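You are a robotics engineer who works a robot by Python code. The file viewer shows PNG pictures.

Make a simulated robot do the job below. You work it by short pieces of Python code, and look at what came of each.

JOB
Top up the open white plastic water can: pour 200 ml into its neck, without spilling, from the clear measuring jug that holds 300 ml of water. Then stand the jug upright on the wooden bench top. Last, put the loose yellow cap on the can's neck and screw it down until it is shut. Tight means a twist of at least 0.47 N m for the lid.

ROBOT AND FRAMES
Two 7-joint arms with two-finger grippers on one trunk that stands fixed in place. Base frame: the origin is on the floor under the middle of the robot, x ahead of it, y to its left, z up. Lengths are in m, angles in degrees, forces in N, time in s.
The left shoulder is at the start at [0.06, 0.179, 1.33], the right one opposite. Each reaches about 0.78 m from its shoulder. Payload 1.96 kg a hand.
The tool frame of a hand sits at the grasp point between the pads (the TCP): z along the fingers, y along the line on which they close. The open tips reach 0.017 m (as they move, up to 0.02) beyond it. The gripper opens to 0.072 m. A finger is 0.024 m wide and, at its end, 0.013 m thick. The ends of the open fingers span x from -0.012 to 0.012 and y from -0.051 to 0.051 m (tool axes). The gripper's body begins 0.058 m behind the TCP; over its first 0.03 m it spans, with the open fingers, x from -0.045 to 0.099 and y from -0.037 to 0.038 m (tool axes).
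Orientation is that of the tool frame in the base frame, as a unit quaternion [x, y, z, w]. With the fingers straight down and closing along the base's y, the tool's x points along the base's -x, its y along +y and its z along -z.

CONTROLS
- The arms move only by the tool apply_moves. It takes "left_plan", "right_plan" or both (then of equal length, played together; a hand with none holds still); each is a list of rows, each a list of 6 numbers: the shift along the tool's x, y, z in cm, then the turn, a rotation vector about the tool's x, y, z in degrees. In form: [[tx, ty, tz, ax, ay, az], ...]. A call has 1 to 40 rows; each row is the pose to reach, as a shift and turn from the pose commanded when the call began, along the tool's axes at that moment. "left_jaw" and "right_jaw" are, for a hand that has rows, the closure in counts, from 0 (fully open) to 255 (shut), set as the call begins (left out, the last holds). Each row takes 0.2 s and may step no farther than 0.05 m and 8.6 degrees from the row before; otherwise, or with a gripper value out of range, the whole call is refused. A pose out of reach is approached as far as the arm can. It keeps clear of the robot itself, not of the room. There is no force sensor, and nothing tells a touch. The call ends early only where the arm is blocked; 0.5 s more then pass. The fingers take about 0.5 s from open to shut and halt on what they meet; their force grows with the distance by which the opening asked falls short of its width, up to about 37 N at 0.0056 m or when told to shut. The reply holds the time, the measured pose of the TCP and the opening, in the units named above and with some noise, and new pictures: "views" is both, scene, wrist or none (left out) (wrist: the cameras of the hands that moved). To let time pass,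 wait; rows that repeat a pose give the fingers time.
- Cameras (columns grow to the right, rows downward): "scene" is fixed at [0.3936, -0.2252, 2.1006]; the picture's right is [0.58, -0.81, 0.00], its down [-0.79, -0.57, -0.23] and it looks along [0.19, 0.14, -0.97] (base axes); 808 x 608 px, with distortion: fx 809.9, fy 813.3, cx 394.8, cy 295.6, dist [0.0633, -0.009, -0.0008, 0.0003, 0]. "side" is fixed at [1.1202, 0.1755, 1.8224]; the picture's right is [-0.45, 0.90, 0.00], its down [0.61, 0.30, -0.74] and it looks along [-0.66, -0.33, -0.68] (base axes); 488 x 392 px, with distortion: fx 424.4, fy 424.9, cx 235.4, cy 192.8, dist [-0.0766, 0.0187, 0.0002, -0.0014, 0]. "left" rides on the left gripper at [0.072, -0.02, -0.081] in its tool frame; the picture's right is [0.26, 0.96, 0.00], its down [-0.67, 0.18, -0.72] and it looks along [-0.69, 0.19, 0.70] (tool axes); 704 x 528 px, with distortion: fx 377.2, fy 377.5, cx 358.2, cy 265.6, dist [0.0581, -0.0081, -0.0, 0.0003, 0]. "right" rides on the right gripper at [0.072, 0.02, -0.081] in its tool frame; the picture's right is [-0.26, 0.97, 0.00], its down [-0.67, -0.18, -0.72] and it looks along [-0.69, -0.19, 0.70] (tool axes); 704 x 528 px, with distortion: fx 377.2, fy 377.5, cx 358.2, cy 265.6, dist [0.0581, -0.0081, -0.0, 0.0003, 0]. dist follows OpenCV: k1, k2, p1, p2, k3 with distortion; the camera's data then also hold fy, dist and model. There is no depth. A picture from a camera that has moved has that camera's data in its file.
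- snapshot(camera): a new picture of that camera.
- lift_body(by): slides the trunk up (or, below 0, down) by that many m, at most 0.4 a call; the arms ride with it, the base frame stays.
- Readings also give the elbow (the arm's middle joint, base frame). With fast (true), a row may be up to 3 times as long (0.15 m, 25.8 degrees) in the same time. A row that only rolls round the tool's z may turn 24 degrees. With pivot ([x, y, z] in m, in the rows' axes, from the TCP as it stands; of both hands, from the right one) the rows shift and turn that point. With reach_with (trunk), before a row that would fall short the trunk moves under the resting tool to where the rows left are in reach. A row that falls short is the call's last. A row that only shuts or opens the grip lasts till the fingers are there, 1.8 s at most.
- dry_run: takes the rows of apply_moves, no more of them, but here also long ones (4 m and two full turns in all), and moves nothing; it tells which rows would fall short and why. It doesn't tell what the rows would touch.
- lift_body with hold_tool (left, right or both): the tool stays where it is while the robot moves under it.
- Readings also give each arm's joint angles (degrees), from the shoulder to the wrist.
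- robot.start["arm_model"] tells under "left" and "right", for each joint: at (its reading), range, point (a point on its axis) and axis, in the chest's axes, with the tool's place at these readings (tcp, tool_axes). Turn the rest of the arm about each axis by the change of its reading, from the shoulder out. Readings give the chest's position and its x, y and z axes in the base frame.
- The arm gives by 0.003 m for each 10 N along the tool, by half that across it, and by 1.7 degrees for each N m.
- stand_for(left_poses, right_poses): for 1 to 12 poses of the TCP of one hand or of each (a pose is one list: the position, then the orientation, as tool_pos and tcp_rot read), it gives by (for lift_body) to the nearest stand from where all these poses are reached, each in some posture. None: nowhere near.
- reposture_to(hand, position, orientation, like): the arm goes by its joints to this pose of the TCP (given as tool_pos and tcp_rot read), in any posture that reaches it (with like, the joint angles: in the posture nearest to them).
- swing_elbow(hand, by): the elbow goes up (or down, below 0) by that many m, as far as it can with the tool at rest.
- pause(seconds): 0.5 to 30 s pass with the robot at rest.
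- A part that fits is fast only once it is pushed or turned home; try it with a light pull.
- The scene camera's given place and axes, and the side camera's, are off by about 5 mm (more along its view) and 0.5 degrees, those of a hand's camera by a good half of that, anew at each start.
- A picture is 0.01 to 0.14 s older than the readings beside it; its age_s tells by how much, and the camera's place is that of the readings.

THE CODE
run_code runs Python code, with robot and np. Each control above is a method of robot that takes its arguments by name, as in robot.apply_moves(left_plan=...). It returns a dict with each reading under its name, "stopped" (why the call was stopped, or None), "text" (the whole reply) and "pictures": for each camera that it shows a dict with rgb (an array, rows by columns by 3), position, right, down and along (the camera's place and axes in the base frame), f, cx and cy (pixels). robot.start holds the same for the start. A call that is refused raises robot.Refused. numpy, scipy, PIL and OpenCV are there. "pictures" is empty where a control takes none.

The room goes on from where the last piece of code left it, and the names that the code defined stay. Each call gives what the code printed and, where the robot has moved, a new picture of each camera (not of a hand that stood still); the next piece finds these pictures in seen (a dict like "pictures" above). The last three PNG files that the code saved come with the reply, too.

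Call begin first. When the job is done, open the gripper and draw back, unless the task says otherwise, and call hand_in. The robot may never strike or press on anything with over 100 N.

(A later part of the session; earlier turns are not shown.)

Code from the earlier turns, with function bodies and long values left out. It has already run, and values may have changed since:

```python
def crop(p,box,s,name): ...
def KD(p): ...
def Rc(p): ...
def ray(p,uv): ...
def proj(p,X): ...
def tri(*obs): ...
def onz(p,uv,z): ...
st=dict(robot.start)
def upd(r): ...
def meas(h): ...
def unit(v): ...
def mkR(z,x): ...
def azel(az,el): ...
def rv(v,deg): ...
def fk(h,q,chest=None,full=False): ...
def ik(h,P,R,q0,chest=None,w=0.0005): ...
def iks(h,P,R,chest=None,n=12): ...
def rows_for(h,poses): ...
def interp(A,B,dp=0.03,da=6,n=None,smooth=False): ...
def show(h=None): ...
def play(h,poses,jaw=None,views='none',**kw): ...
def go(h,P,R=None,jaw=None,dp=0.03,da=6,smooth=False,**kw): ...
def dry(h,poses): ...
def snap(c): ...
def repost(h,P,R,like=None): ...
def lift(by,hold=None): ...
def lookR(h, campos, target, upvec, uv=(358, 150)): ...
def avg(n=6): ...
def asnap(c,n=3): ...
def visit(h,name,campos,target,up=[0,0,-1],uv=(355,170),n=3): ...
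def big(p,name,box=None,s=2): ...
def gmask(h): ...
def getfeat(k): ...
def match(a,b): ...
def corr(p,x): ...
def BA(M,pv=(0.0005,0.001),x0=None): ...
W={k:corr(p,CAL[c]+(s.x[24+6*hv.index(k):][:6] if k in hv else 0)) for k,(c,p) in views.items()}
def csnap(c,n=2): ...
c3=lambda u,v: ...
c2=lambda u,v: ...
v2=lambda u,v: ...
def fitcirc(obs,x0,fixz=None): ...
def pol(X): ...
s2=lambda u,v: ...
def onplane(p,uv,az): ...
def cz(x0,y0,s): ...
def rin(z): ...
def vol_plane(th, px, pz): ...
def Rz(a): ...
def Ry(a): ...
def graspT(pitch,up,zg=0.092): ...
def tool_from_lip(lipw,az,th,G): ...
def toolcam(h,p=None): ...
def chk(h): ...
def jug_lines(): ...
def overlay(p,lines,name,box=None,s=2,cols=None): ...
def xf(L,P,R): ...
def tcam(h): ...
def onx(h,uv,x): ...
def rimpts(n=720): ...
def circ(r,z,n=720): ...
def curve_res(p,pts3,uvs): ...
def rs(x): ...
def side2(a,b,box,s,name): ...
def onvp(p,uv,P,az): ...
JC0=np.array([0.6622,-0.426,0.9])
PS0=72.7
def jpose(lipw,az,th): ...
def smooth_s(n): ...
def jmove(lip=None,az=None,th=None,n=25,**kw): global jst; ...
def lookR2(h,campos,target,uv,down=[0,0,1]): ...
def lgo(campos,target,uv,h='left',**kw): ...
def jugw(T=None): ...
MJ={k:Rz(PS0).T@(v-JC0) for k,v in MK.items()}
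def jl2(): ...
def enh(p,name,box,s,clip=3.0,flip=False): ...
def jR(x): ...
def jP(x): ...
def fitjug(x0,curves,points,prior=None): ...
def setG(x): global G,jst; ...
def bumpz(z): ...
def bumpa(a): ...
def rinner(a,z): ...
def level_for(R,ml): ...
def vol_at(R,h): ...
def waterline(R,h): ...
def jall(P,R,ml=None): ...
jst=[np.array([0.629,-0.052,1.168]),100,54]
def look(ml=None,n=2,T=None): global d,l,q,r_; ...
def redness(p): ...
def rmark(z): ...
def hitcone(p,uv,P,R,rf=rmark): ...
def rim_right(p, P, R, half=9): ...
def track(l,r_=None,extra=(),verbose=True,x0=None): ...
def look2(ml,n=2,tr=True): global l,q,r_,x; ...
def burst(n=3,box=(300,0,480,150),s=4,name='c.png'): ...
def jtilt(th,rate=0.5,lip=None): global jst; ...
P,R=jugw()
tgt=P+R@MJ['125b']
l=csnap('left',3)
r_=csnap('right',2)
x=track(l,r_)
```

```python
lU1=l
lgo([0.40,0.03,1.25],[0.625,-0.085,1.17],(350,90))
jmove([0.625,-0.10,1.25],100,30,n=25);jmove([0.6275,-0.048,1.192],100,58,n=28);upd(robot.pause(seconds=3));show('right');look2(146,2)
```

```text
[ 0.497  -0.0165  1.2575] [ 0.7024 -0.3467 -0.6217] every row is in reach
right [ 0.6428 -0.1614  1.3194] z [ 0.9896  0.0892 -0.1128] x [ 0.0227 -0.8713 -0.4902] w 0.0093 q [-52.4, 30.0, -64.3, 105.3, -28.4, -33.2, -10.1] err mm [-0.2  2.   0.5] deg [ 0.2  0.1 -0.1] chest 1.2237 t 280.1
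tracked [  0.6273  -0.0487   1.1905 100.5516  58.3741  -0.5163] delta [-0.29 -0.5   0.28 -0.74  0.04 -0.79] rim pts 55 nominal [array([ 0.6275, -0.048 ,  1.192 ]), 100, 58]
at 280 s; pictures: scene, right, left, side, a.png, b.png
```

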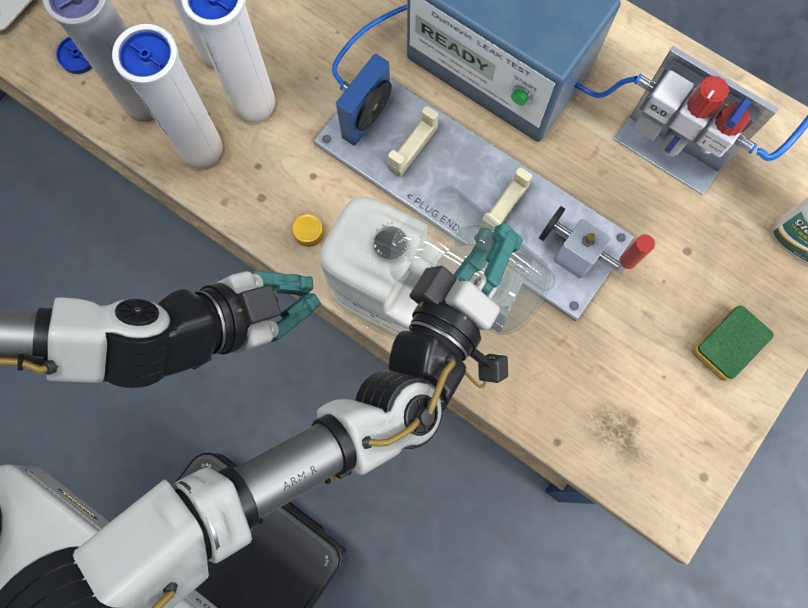

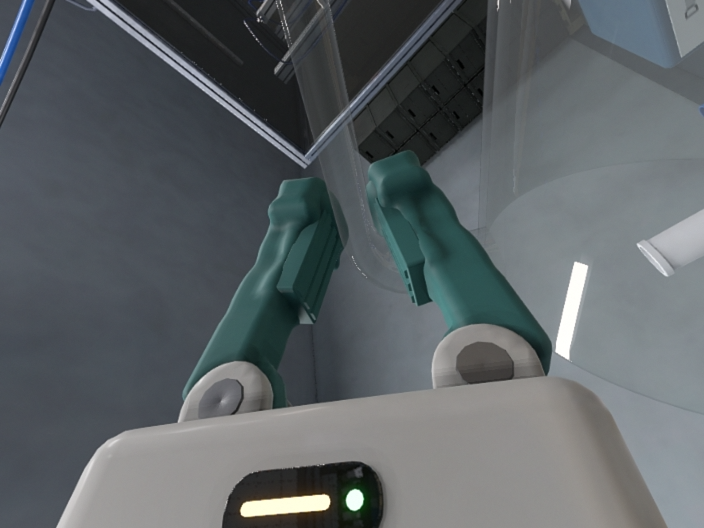

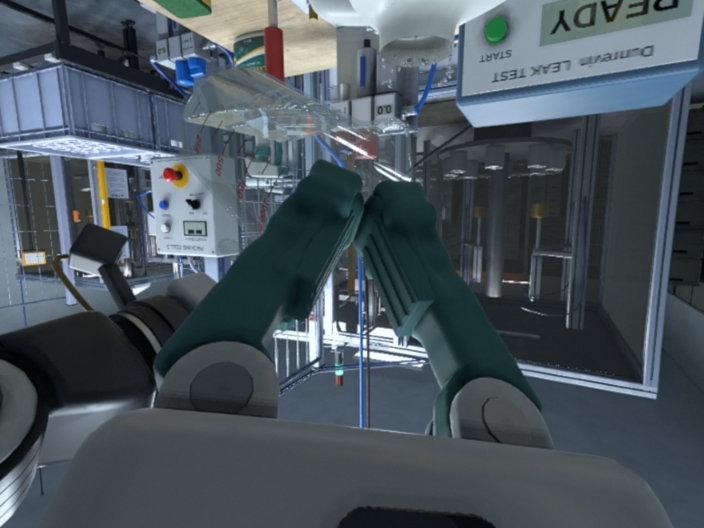

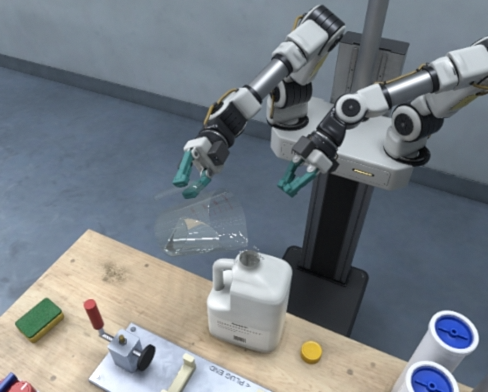

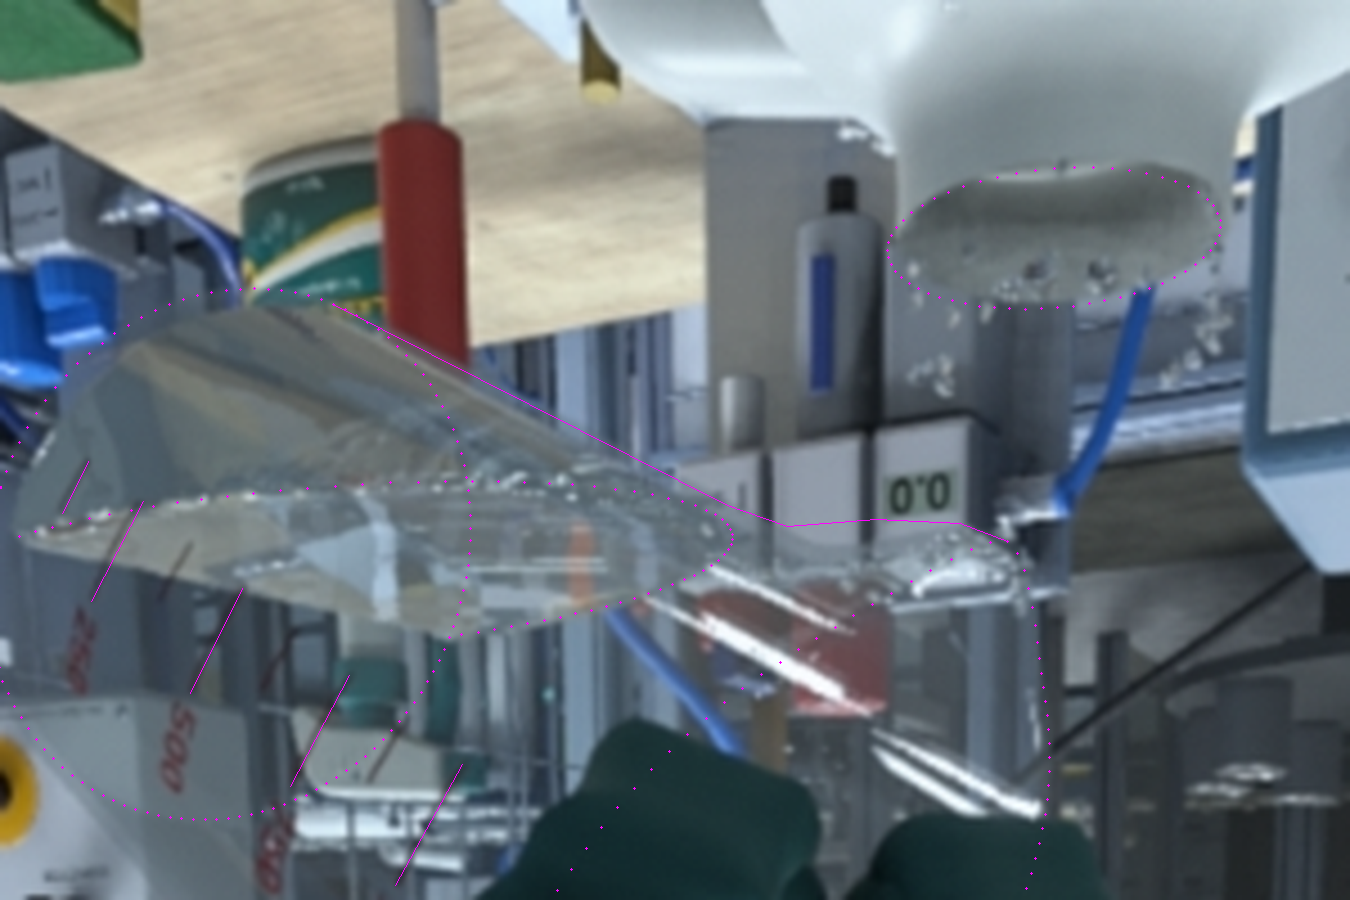

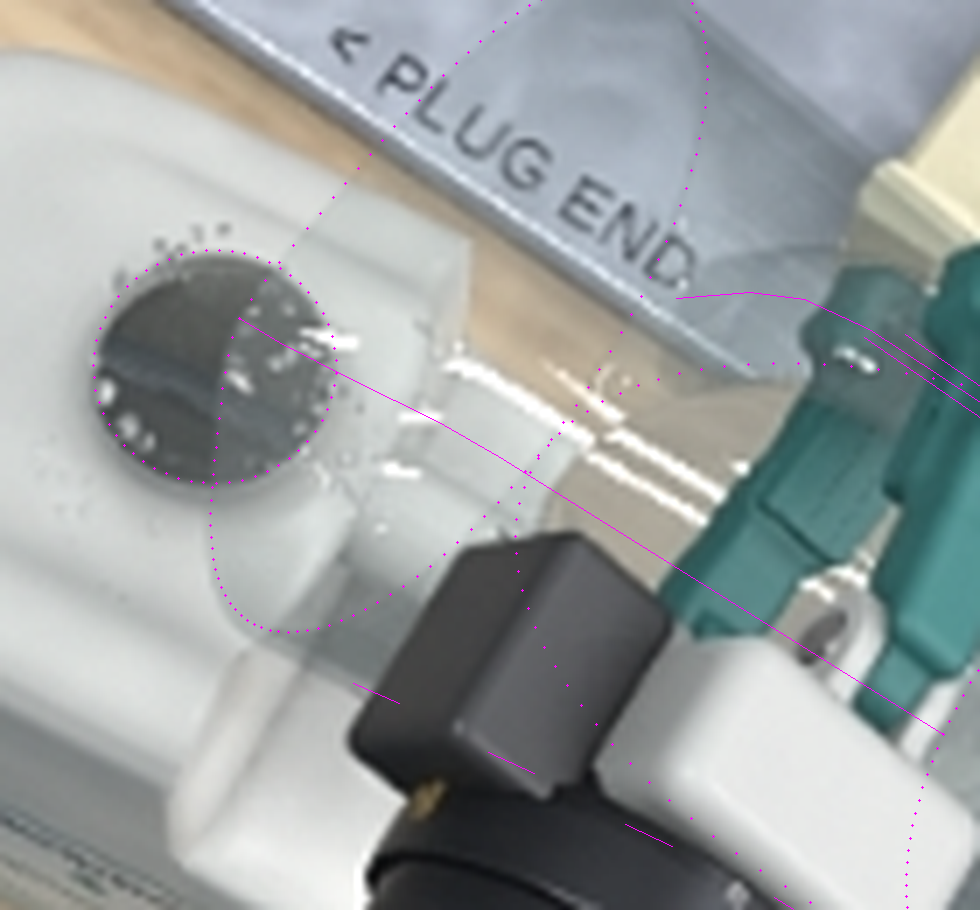

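```python
jmove([0.6277,-0.0455,1.1815],100,65.5,n=22)
jtilt(71.5,0.45,[0.6277,-0.0462,1.181])
burst(2,(350,0,470,130),5,'c.png')
upd(robot.pause(seconds=2))
lA=csnap('left',1)
jtilt(66,3.0,[0.6277,-0.0455,1.182]);jmove([0.6275,-0.046,1.187],100,58,n=15);upd(robot.pause(seconds=4));show('right');look2(105,3)
```

```text
right [ 0.6416 -0.16    1.3125] z [ 0.9899  0.0892 -0.1099] x [ 0.0248 -0.8737 -0.4858] w 0.0093 q [-52.2, 30.4, -63.7, 105.8, -26.8, -33.7, -11.7] err mm [-1.4  1.4 -1.4] deg [-0.1 -0.1 -0.1] chest 1.2252 t 311.9
tracked [  0.6233  -0.046    1.1882 101.2727  57.3905   0.5141] delta [ 0.52  0.54  1.55  0.12 -0.65 -0.06] rim pts 57 nominal [array([ 0.6275, -0.046 ,  1.187 ]), 100, 58]
at 312 s; pictures: scene, right, side, c.png, a.png, b.png
```

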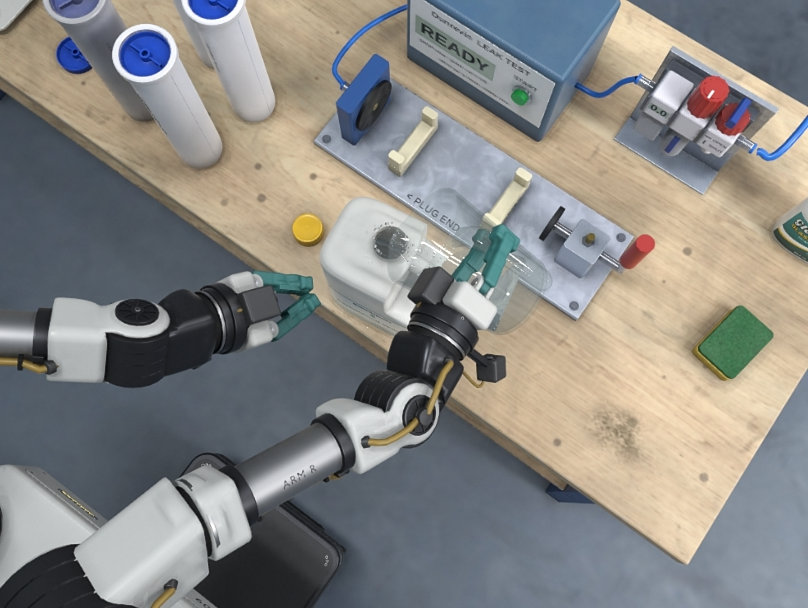

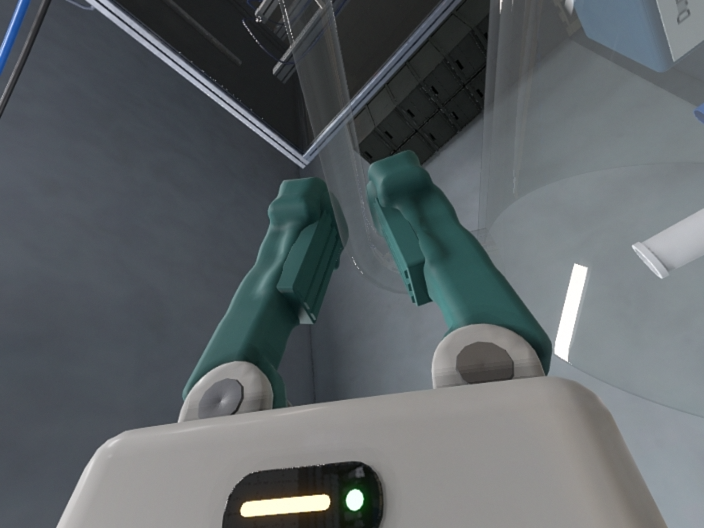

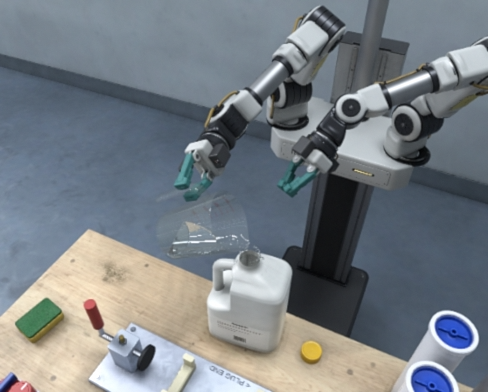

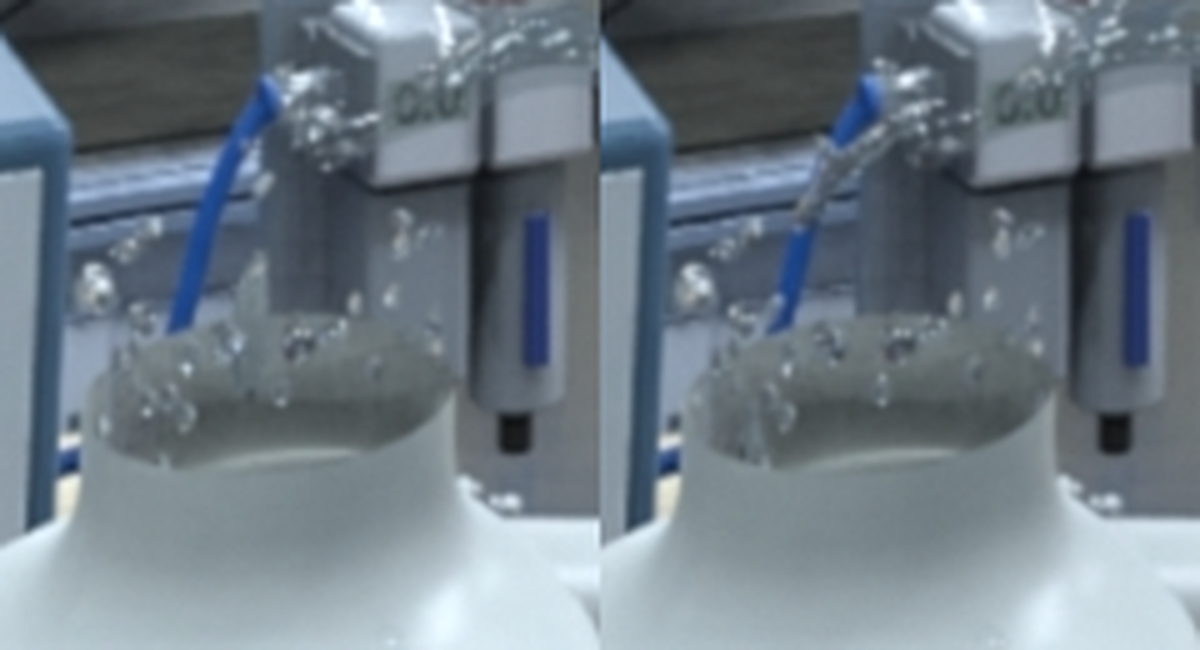

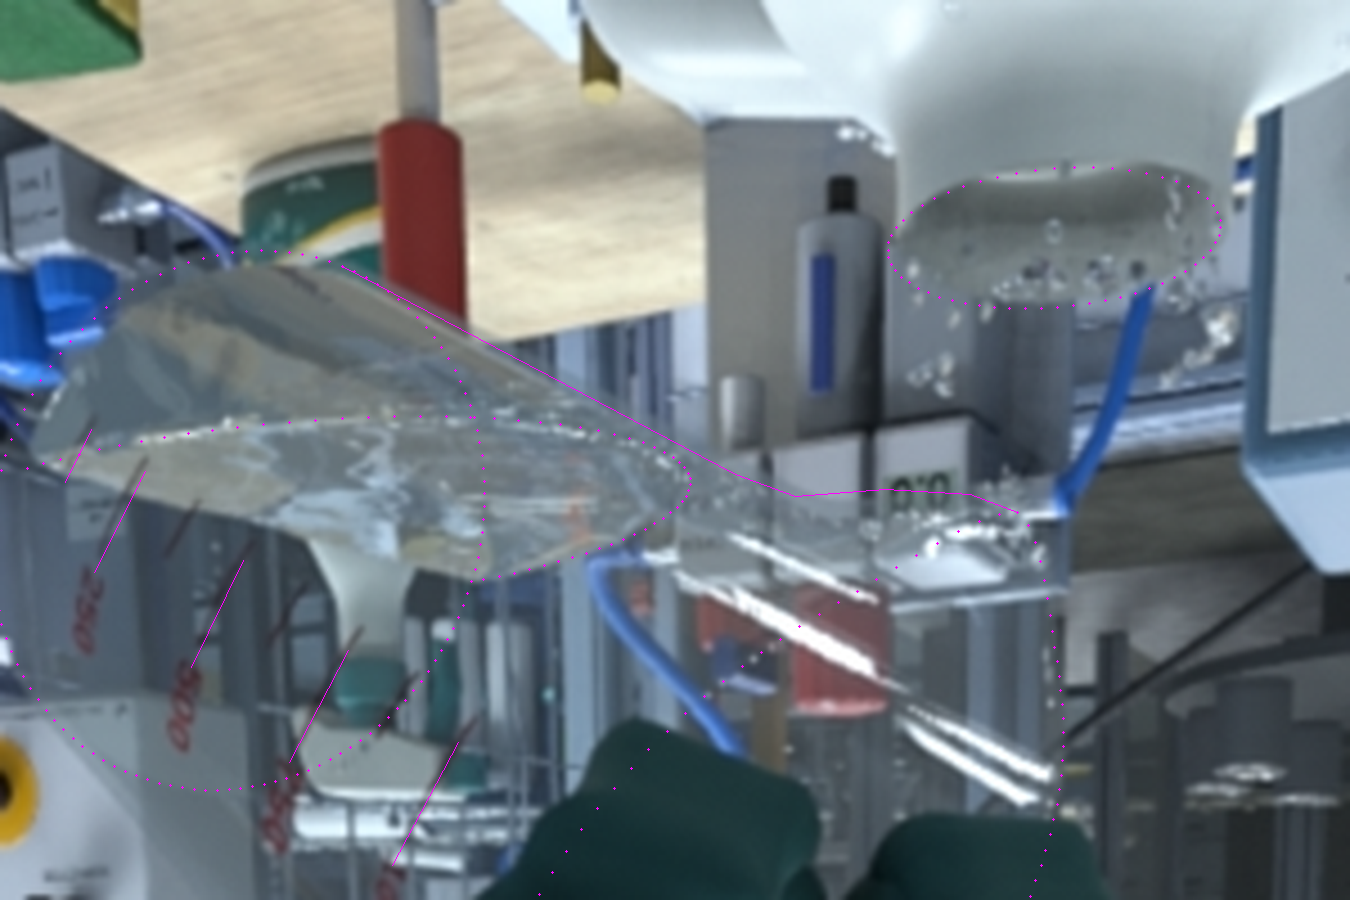

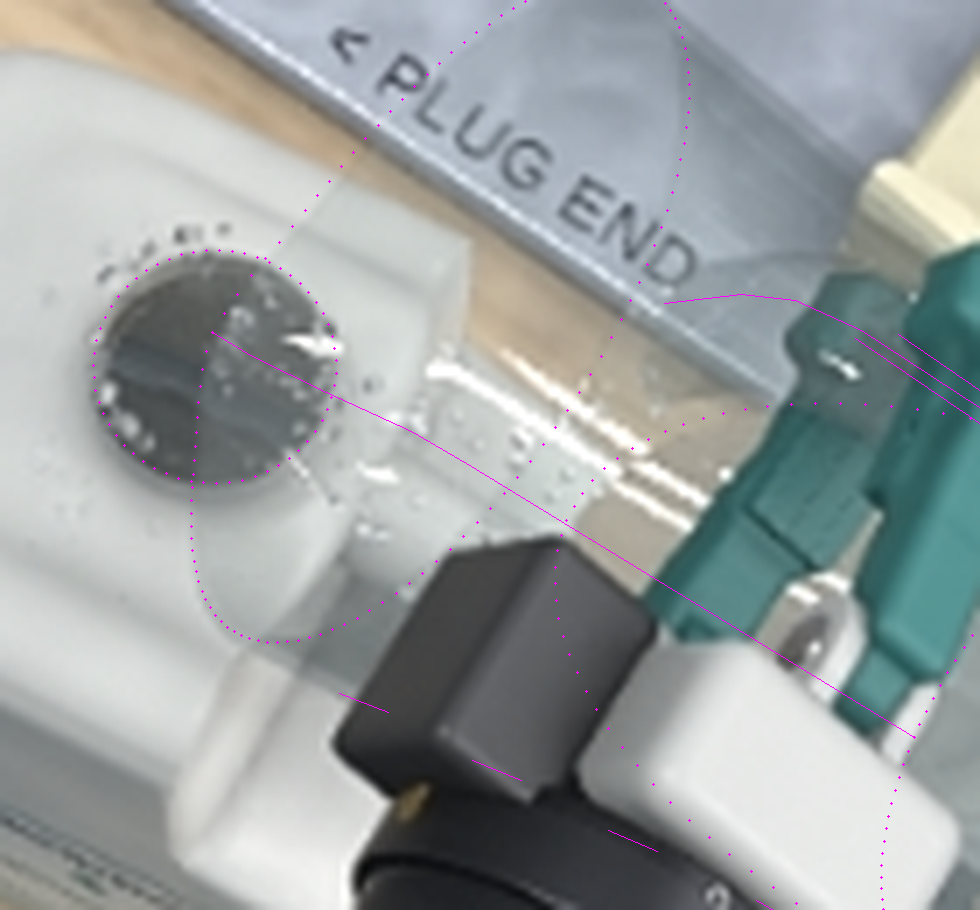

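```python
jmove([0.625,-0.10,1.25],100,30,n=25);jmove([0.61,-0.13,1.33],100,-2.5,n=25);upd(robot.pause(seconds=3))
lgo(tgt+0.19*azel(158,6),tgt,(350,95));upd(robot.pause(seconds=5))
l=csnap('left',3);r_=csnap('right',2);x=track(l,r_,x0=np.array([-2.,-0.8,0.8,0,0,0]))
overlay(l,jall(jP(x),jR(x),110),'a.png',(250,20,480,170),6);show()
```

```text
[ 0.4934 -0.1543  1.2517] [ 0.8266 -0.3221 -0.4615] every row is in reach
tracked [  0.6064  -0.1292   1.3217 179.3638   1.0177 -78.4446] delta [-2.48 -1.47  0.9  -0.09 -0.35 -0.47] rim pts 50 nominal [array([ 0.61, -0.13,  1.33]), 100, -2.5]
left [ 0.4911 -0.1553  1.2518] z [ 0.8288 -0.3254 -0.4551] x [-0.3176  0.396  -0.8616] w 0.0 q [13.0, 33.0, 71.3, 108.0, 69.0, -44.8, -95.3] err mm [-2.3 -1.   0.1] deg [-0.2 -0.4 -0.1] chest 1.2255 t 332.1
right [ 0.6338 -0.2958  1.2916] z [ 0.965   0.2306 -0.1245] x [-0.1222 -0.0243 -0.9922] w 0.0096 q [-13.1, 30.3, -44.2, 99.8, -52.2, -54.6, 57.9] err mm [-0.7  0.2  0.4] deg [-0.1 -0.2  0.2] chest 1.2255 t 332.1
at 332 s; pictures: scene, right, left, side, a.png
```

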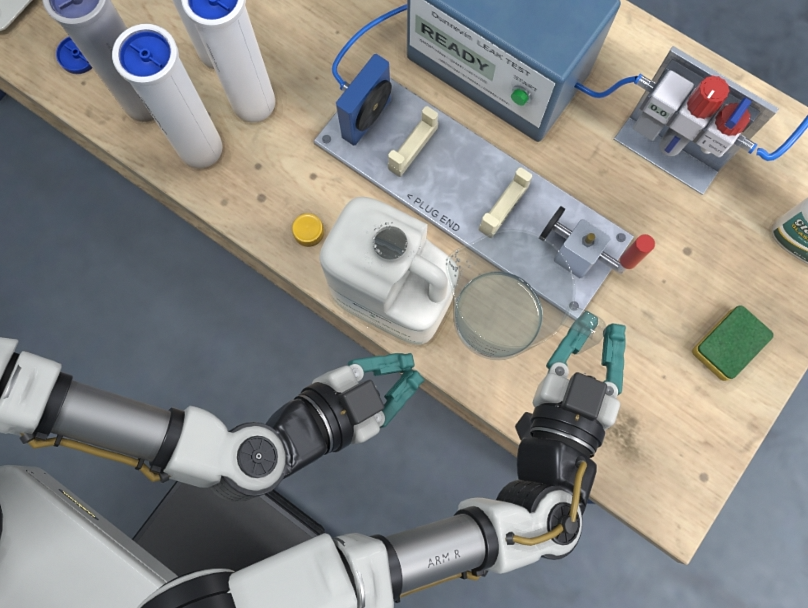

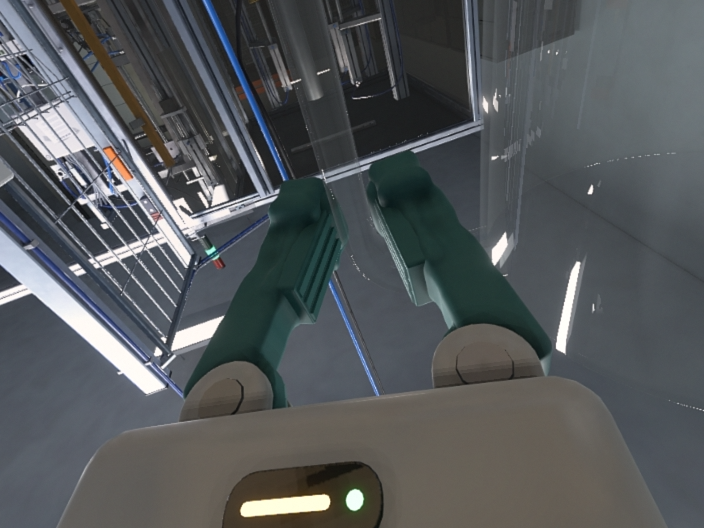

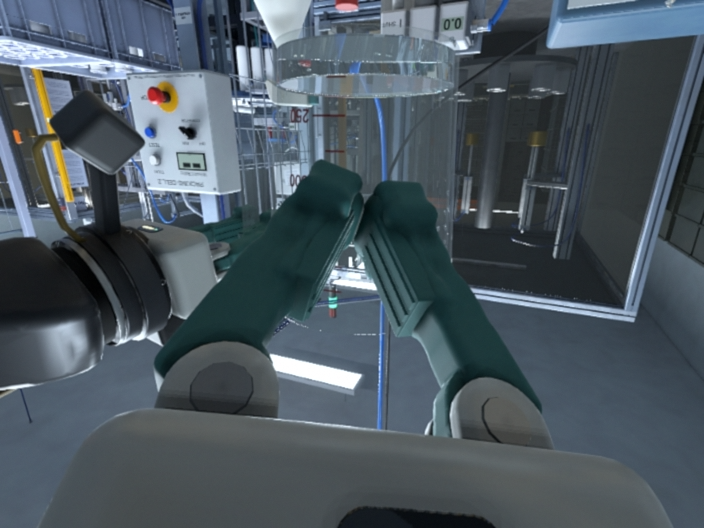

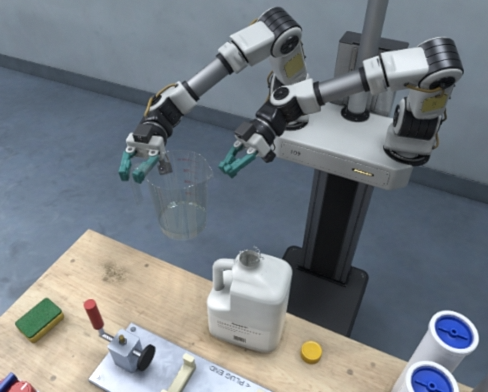

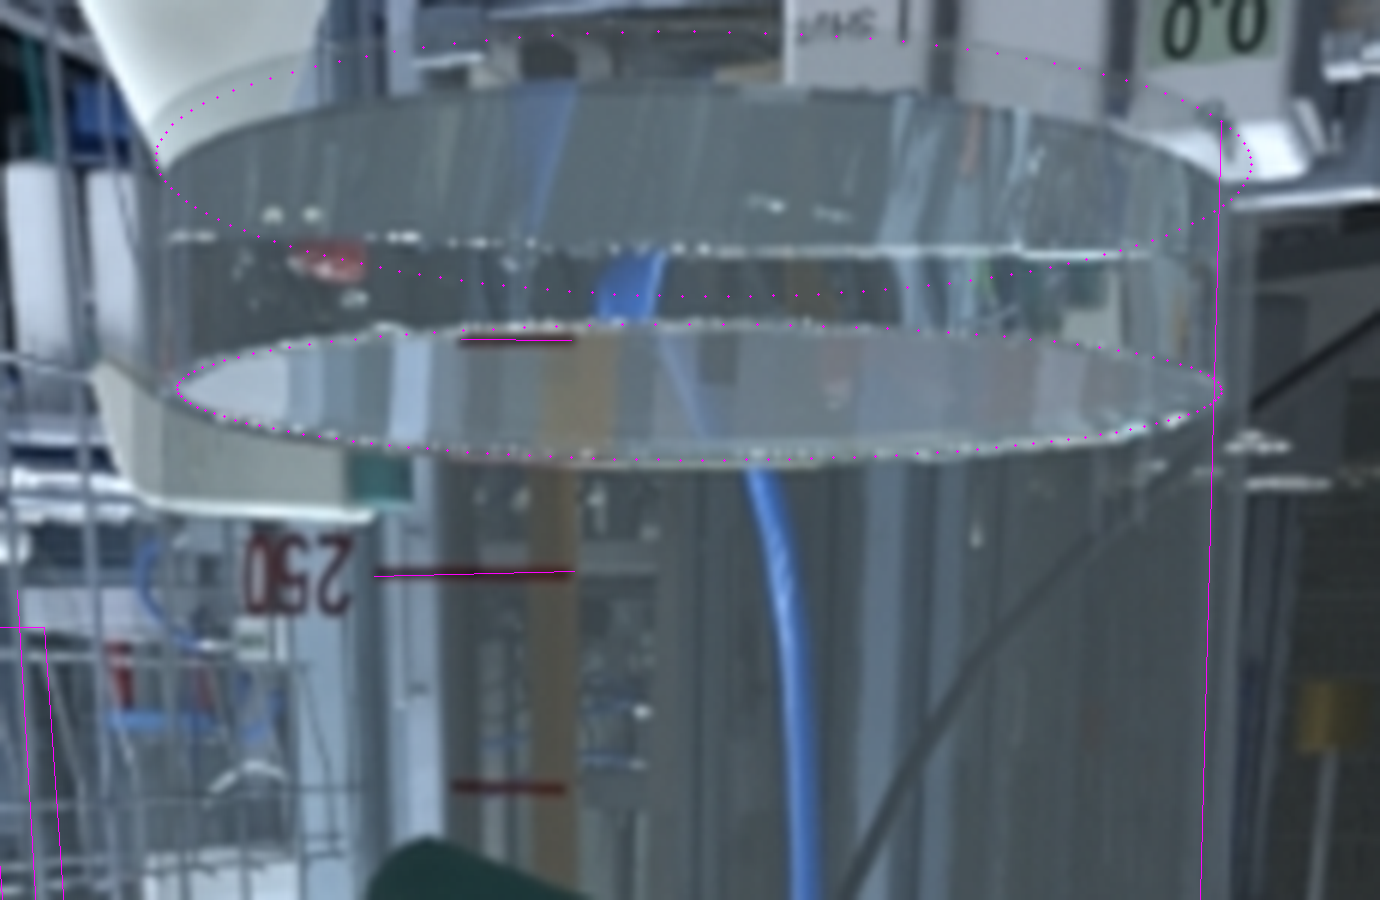

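```python
lU2=l
lgo([0.40,0.03,1.25],[0.625,-0.085,1.17],(350,90))
jmove([0.625,-0.10,1.25],100,30,n=25);jmove([0.6278,-0.048,1.192],100,58,n=28);jmove([0.6283,-0.0485,1.181],100,66,n=22);upd(robot.pause(seconds=2));show('right');look2(110,2)
```

```text
[ 0.497  -0.0165  1.2575] [ 0.7024 -0.3467 -0.6217] every row is in reach
right [ 0.6411 -0.1459  1.323 ] z [ 0.9915  0.0801 -0.1028] x [ 0.0376 -0.9312 -0.3625] w 0.0095 q [-57.1, 30.9, -67.0, 105.5, -24.9, -31.2, -19.3] err mm [ 0.5 -0.5  0.2] deg [-0.   0.2  0.2] chest 1.2242 t 351.3
tracked [  0.6229  -0.0517   1.1814 101.4095  66.6157   1.4781] delta [-0.86  1.22  2.    0.96 -0.52  1.51] rim pts 62 nominal [array([ 0.6283, -0.0485,  1.181 ]), 100, 66]
at 351 s; pictures: scene, right, left, side, a.png, b.png
```

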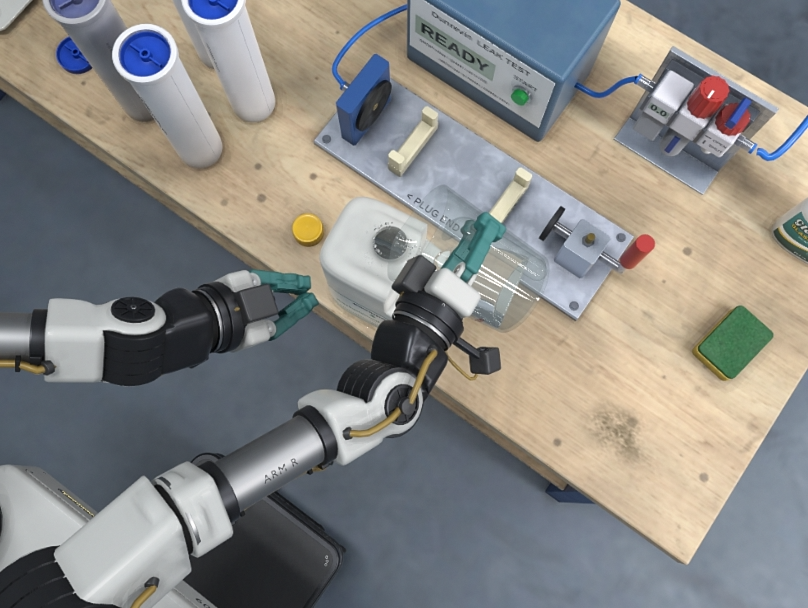

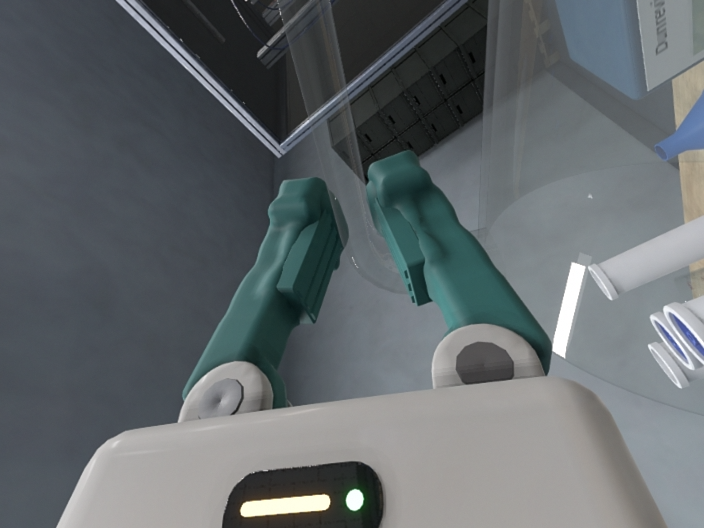

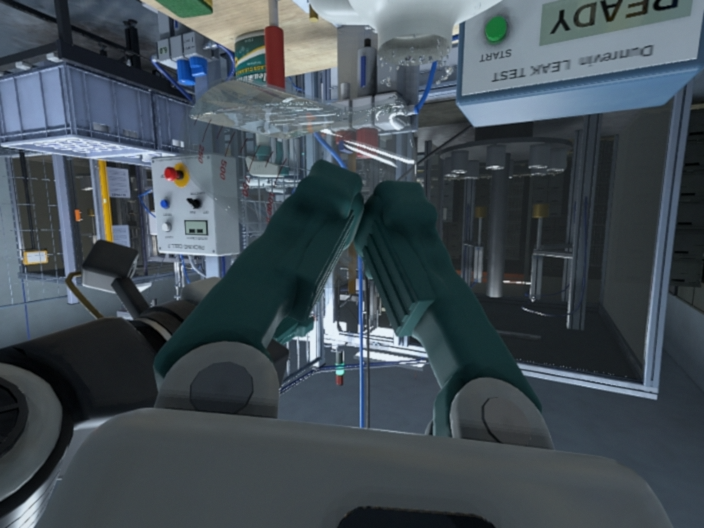

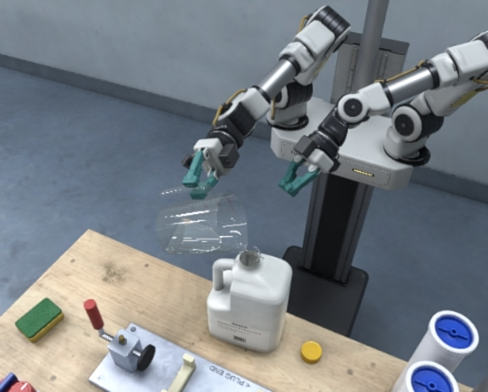

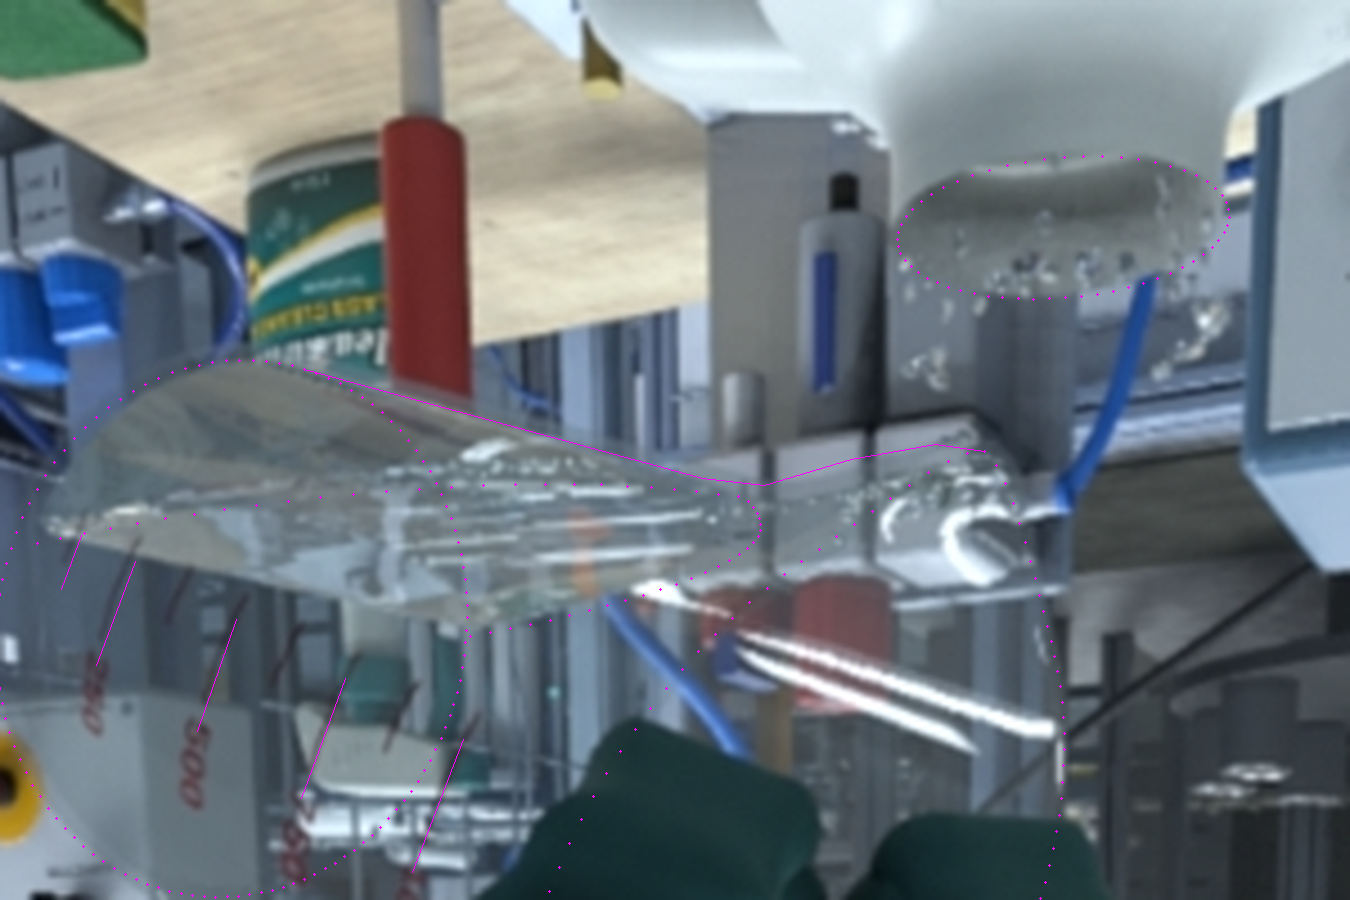

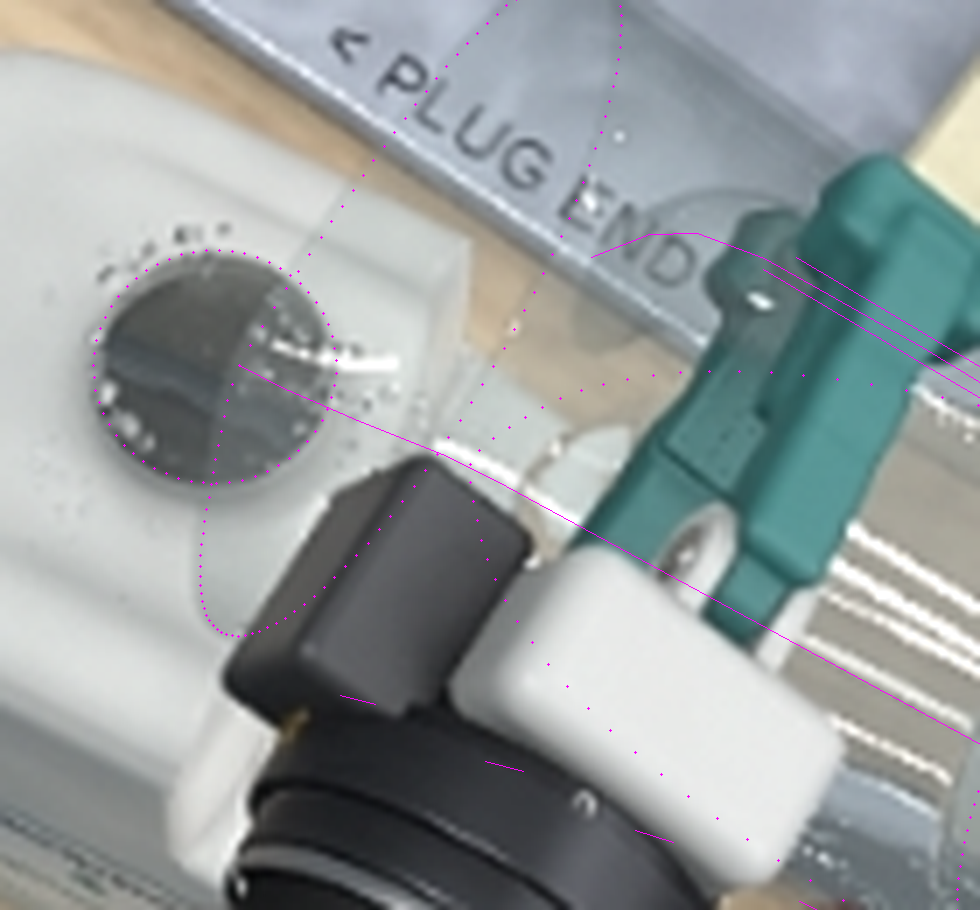

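```python
jtilt(69.5,1.0,[0.6280,-0.0478,1.1808]);jtilt(72.5,0.45,[0.6281,-0.0483,1.1805])
burst(3,(350,0,470,130),4.2,'c.png')
upd(robot.pause(seconds=2))
jtilt(66,3.0,[0.6277,-0.046,1.182]);jmove([0.6275,-0.046,1.187],100,58,n=15);upd(robot.pause(seconds=2))
jmove([0.625,-0.10,1.25],100,30,n=25);jmove([0.61,-0.13,1.33],100,-2.5,n=25);upd(robot.pause(seconds=3))
lgo(tgt+0.19*azel(158,6),tgt,(350,95));upd(robot.pause(seconds=5))
l=csnap('left',3);r_=csnap('right',2);x=track(l,r_,x0=np.array([-2.4,-1.2,0.8,0,0,0]))
overlay(l,jall(jP(x),jR(x),100),'a.png',(250,20,480,170),6);show()
```

```text
[ 0.4934 -0.1543  1.2517] [ 0.8266 -0.3221 -0.4615] every row is in reach
tracked [   0.606    -0.1299    1.324  -133.3773    0.6369 -125.4624] delta [-2.   -0.9   1.15 -0.14 -0.66  0.18] rim pts 55 nominal [array([ 0.61, -0.13,  1.33]), 100, -2.5]
left [ 0.4932 -0.1564  1.2517] z [ 0.8272 -0.3264 -0.4574] x [-0.3201  0.3953 -0.861 ] w 0.0 q [11.3, 31.8, 69.0, 107.3, 70.3, -43.5, -95.1] err mm [-0.2 -2.1 -0. ] deg [-0.2 -0.2 -0.2] chest 1.225 t 393.5
right [ 0.6343 -0.2954  1.2911] z [ 0.9648  0.2294 -0.1286] x [-0.1266 -0.0234 -0.9917] w 0.0094 q [-11.6, 29.6, -42.3, 99.4, -53.1, -53.7, 57.9] err mm [-0.2  0.6 -0.1] deg [-0.   0.1  0.1] chest 1.225 t 393.5
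at 393 s; pictures: scene, right, left, side, c.png, a.png
```

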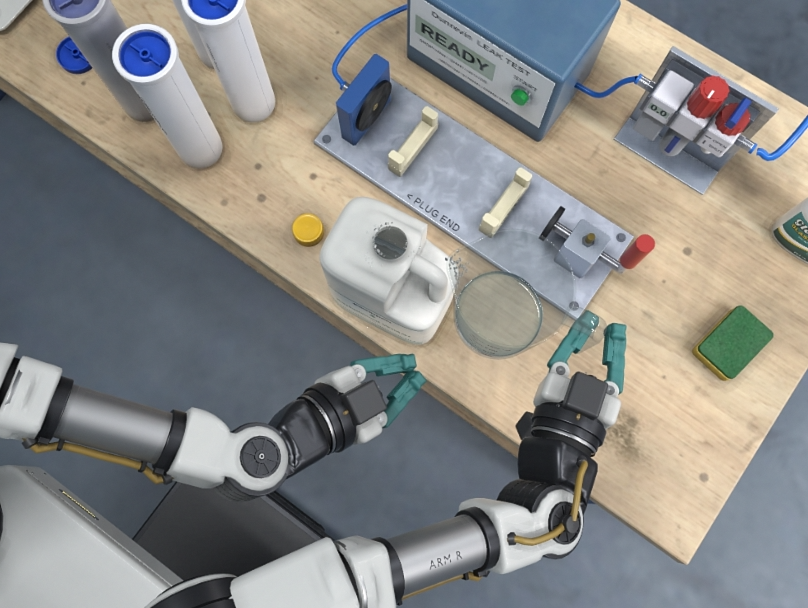

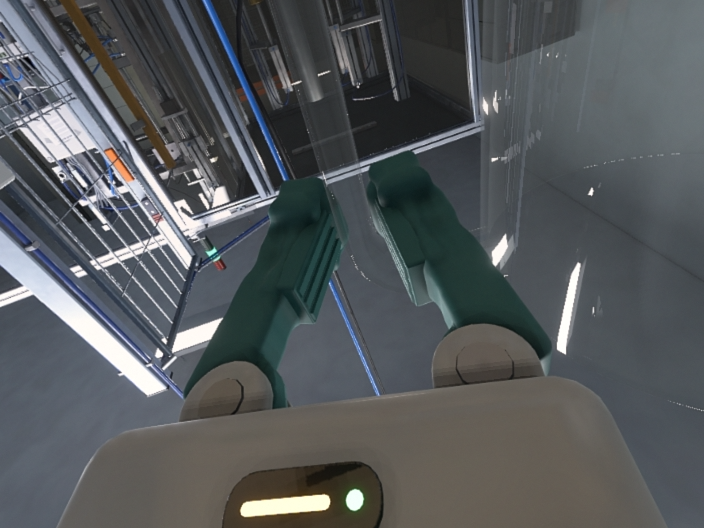

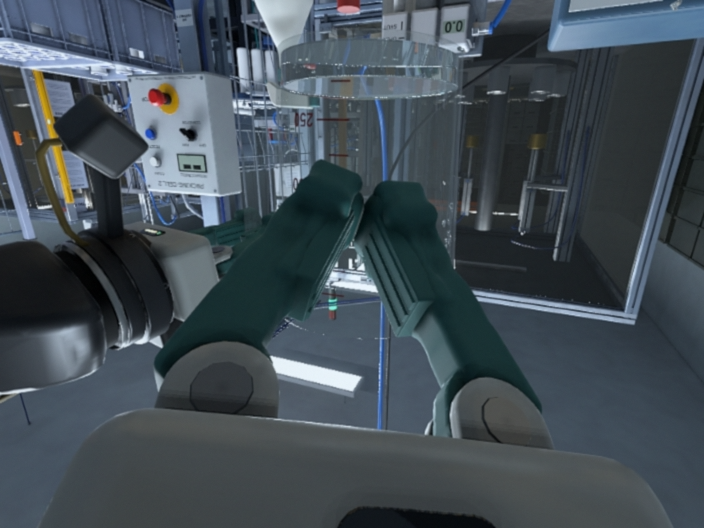

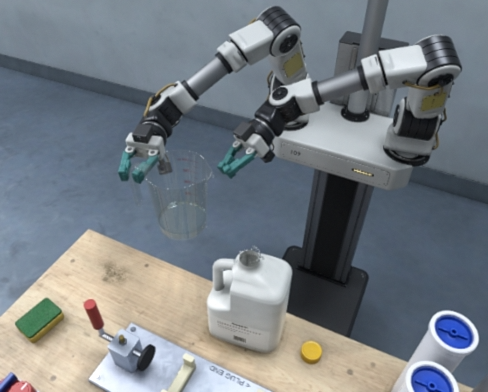

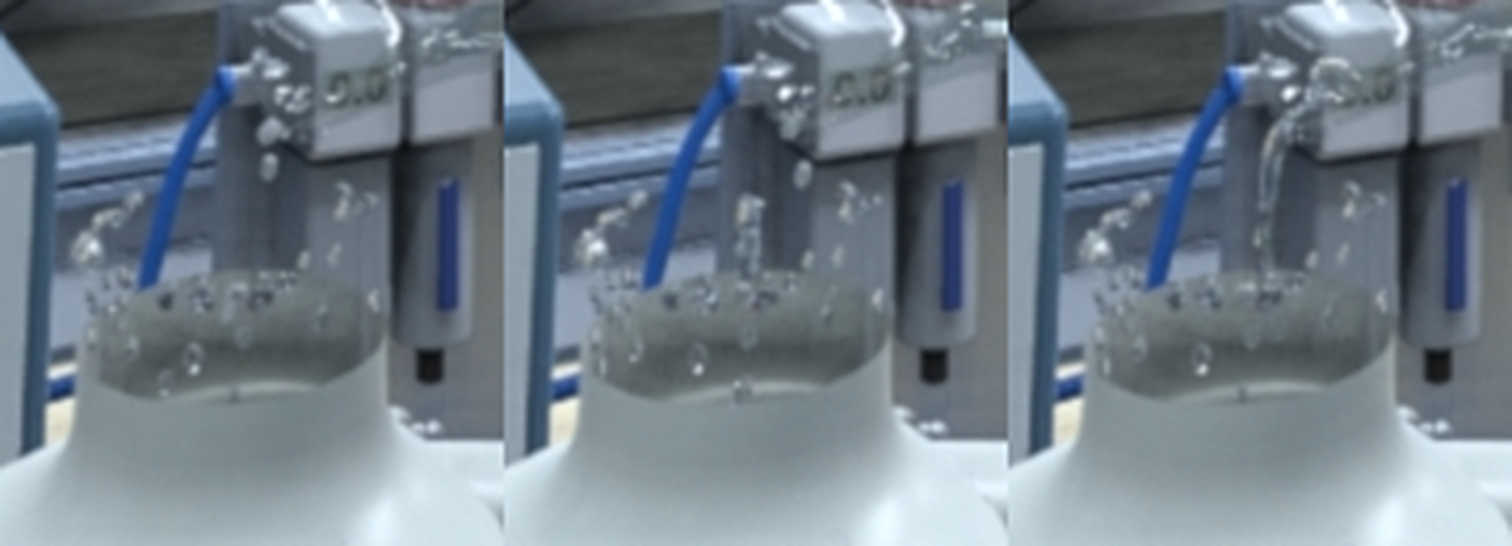

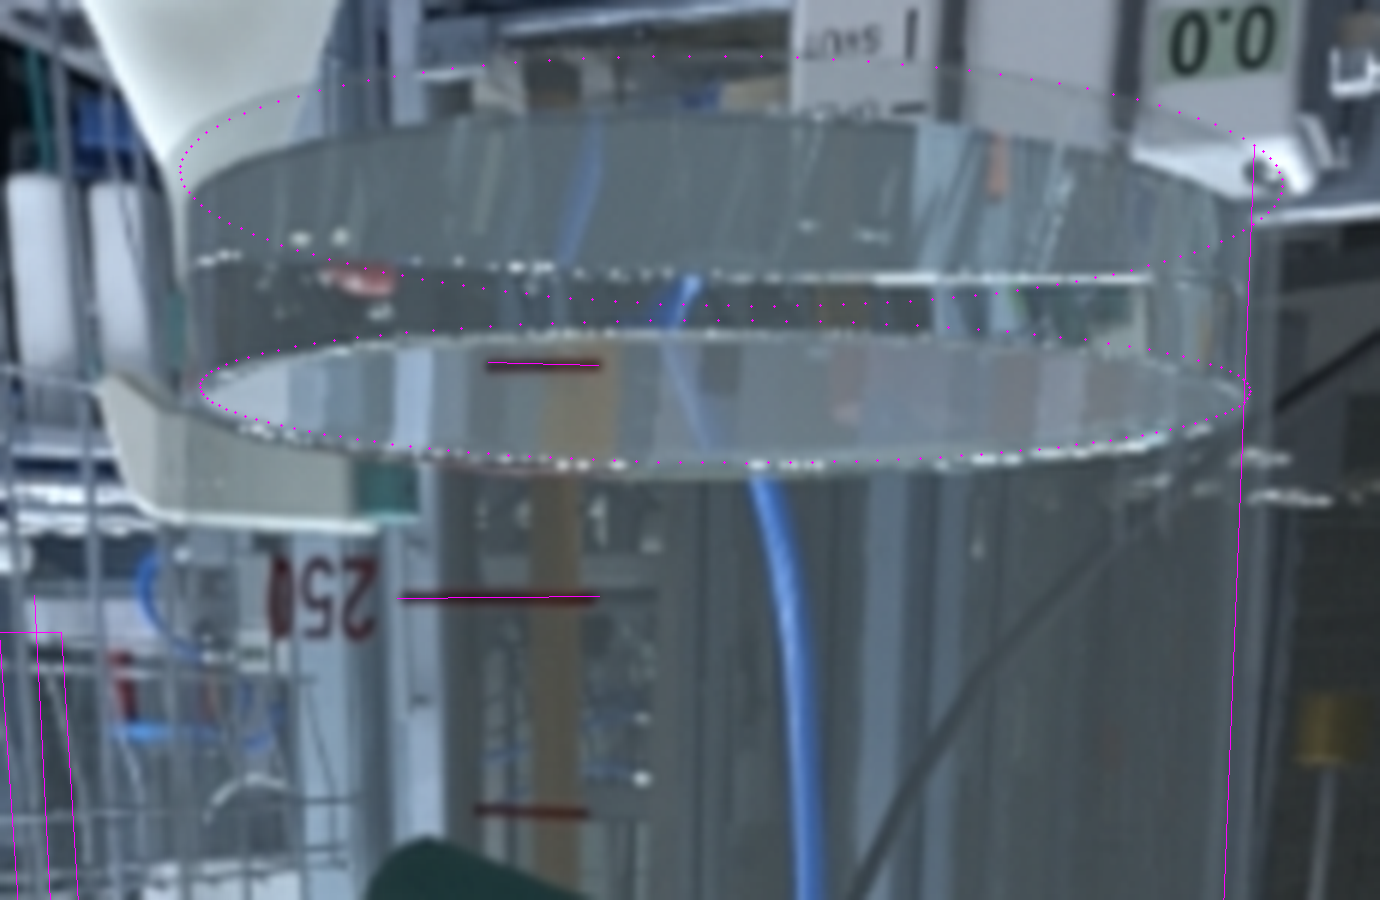

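```python
lU3,xU3=l,x.copy()
def lvl(p,P,R,near,far):
    out=[]
    for grp in(near,far):
        def e(ml):
            wl=waterline(R,level_for(R,ml));U=proj(p,wl@R.T+P);dist=np.linalg.norm(wl@R.T+P-p['position'],axis=1);m=(dist<np.median(dist)) if grp is near else (dist>np.median(dist))
            U=U[m];o=np.argsort(U[:,0]);return np.mean([np.interp(u[0],U[o,0],U[o,1])-u[1] for u in grp])
        ms=np.array(ML);es=[e(m) for m in ms];c=np.polyfit(ms,es,1);out.append(-c[1]/c[0])
    return np.round(out,1)
ML=[290,300,310]
print('300 ml picture',lvl(W['V2'],JC0,Rz(PS0),[v2(*u) for u in[(400,408),(500,378),(600,360)]],[v2(*u) for u in[(400,549),(500,527),(600,496)]]))
ML=[90,100,110];f=cz(250,20,6)
print('now',lvl(l,jP(x),jR(x),[f(*u) for u in[(520,336),(620,332),(720,333),(860,336)]],[f(*u) for u in[(570,464),(760,465),(810,464),(990,459)]]))
overlay(W['V2'],xf([waterline(np.eye(3),level_for(np.eye(3),300))]+jl2()[4:9],JC0,Rz(PS0)),'a.png',(150,90,370,220),6)
print(proj(l,xf([MJ['125a'],MJ['125b'],MJ['250a'],MJ['250b']],jP(x),jR(x))[1]),f(600,366))
```

```text
300 ml picture [297.7 315.1]
now [105.7 102.5]
[[349.3387  80.4306]] (349.5833333333333, 80.58333333333334)
at 393 s; pictures: a.png
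```

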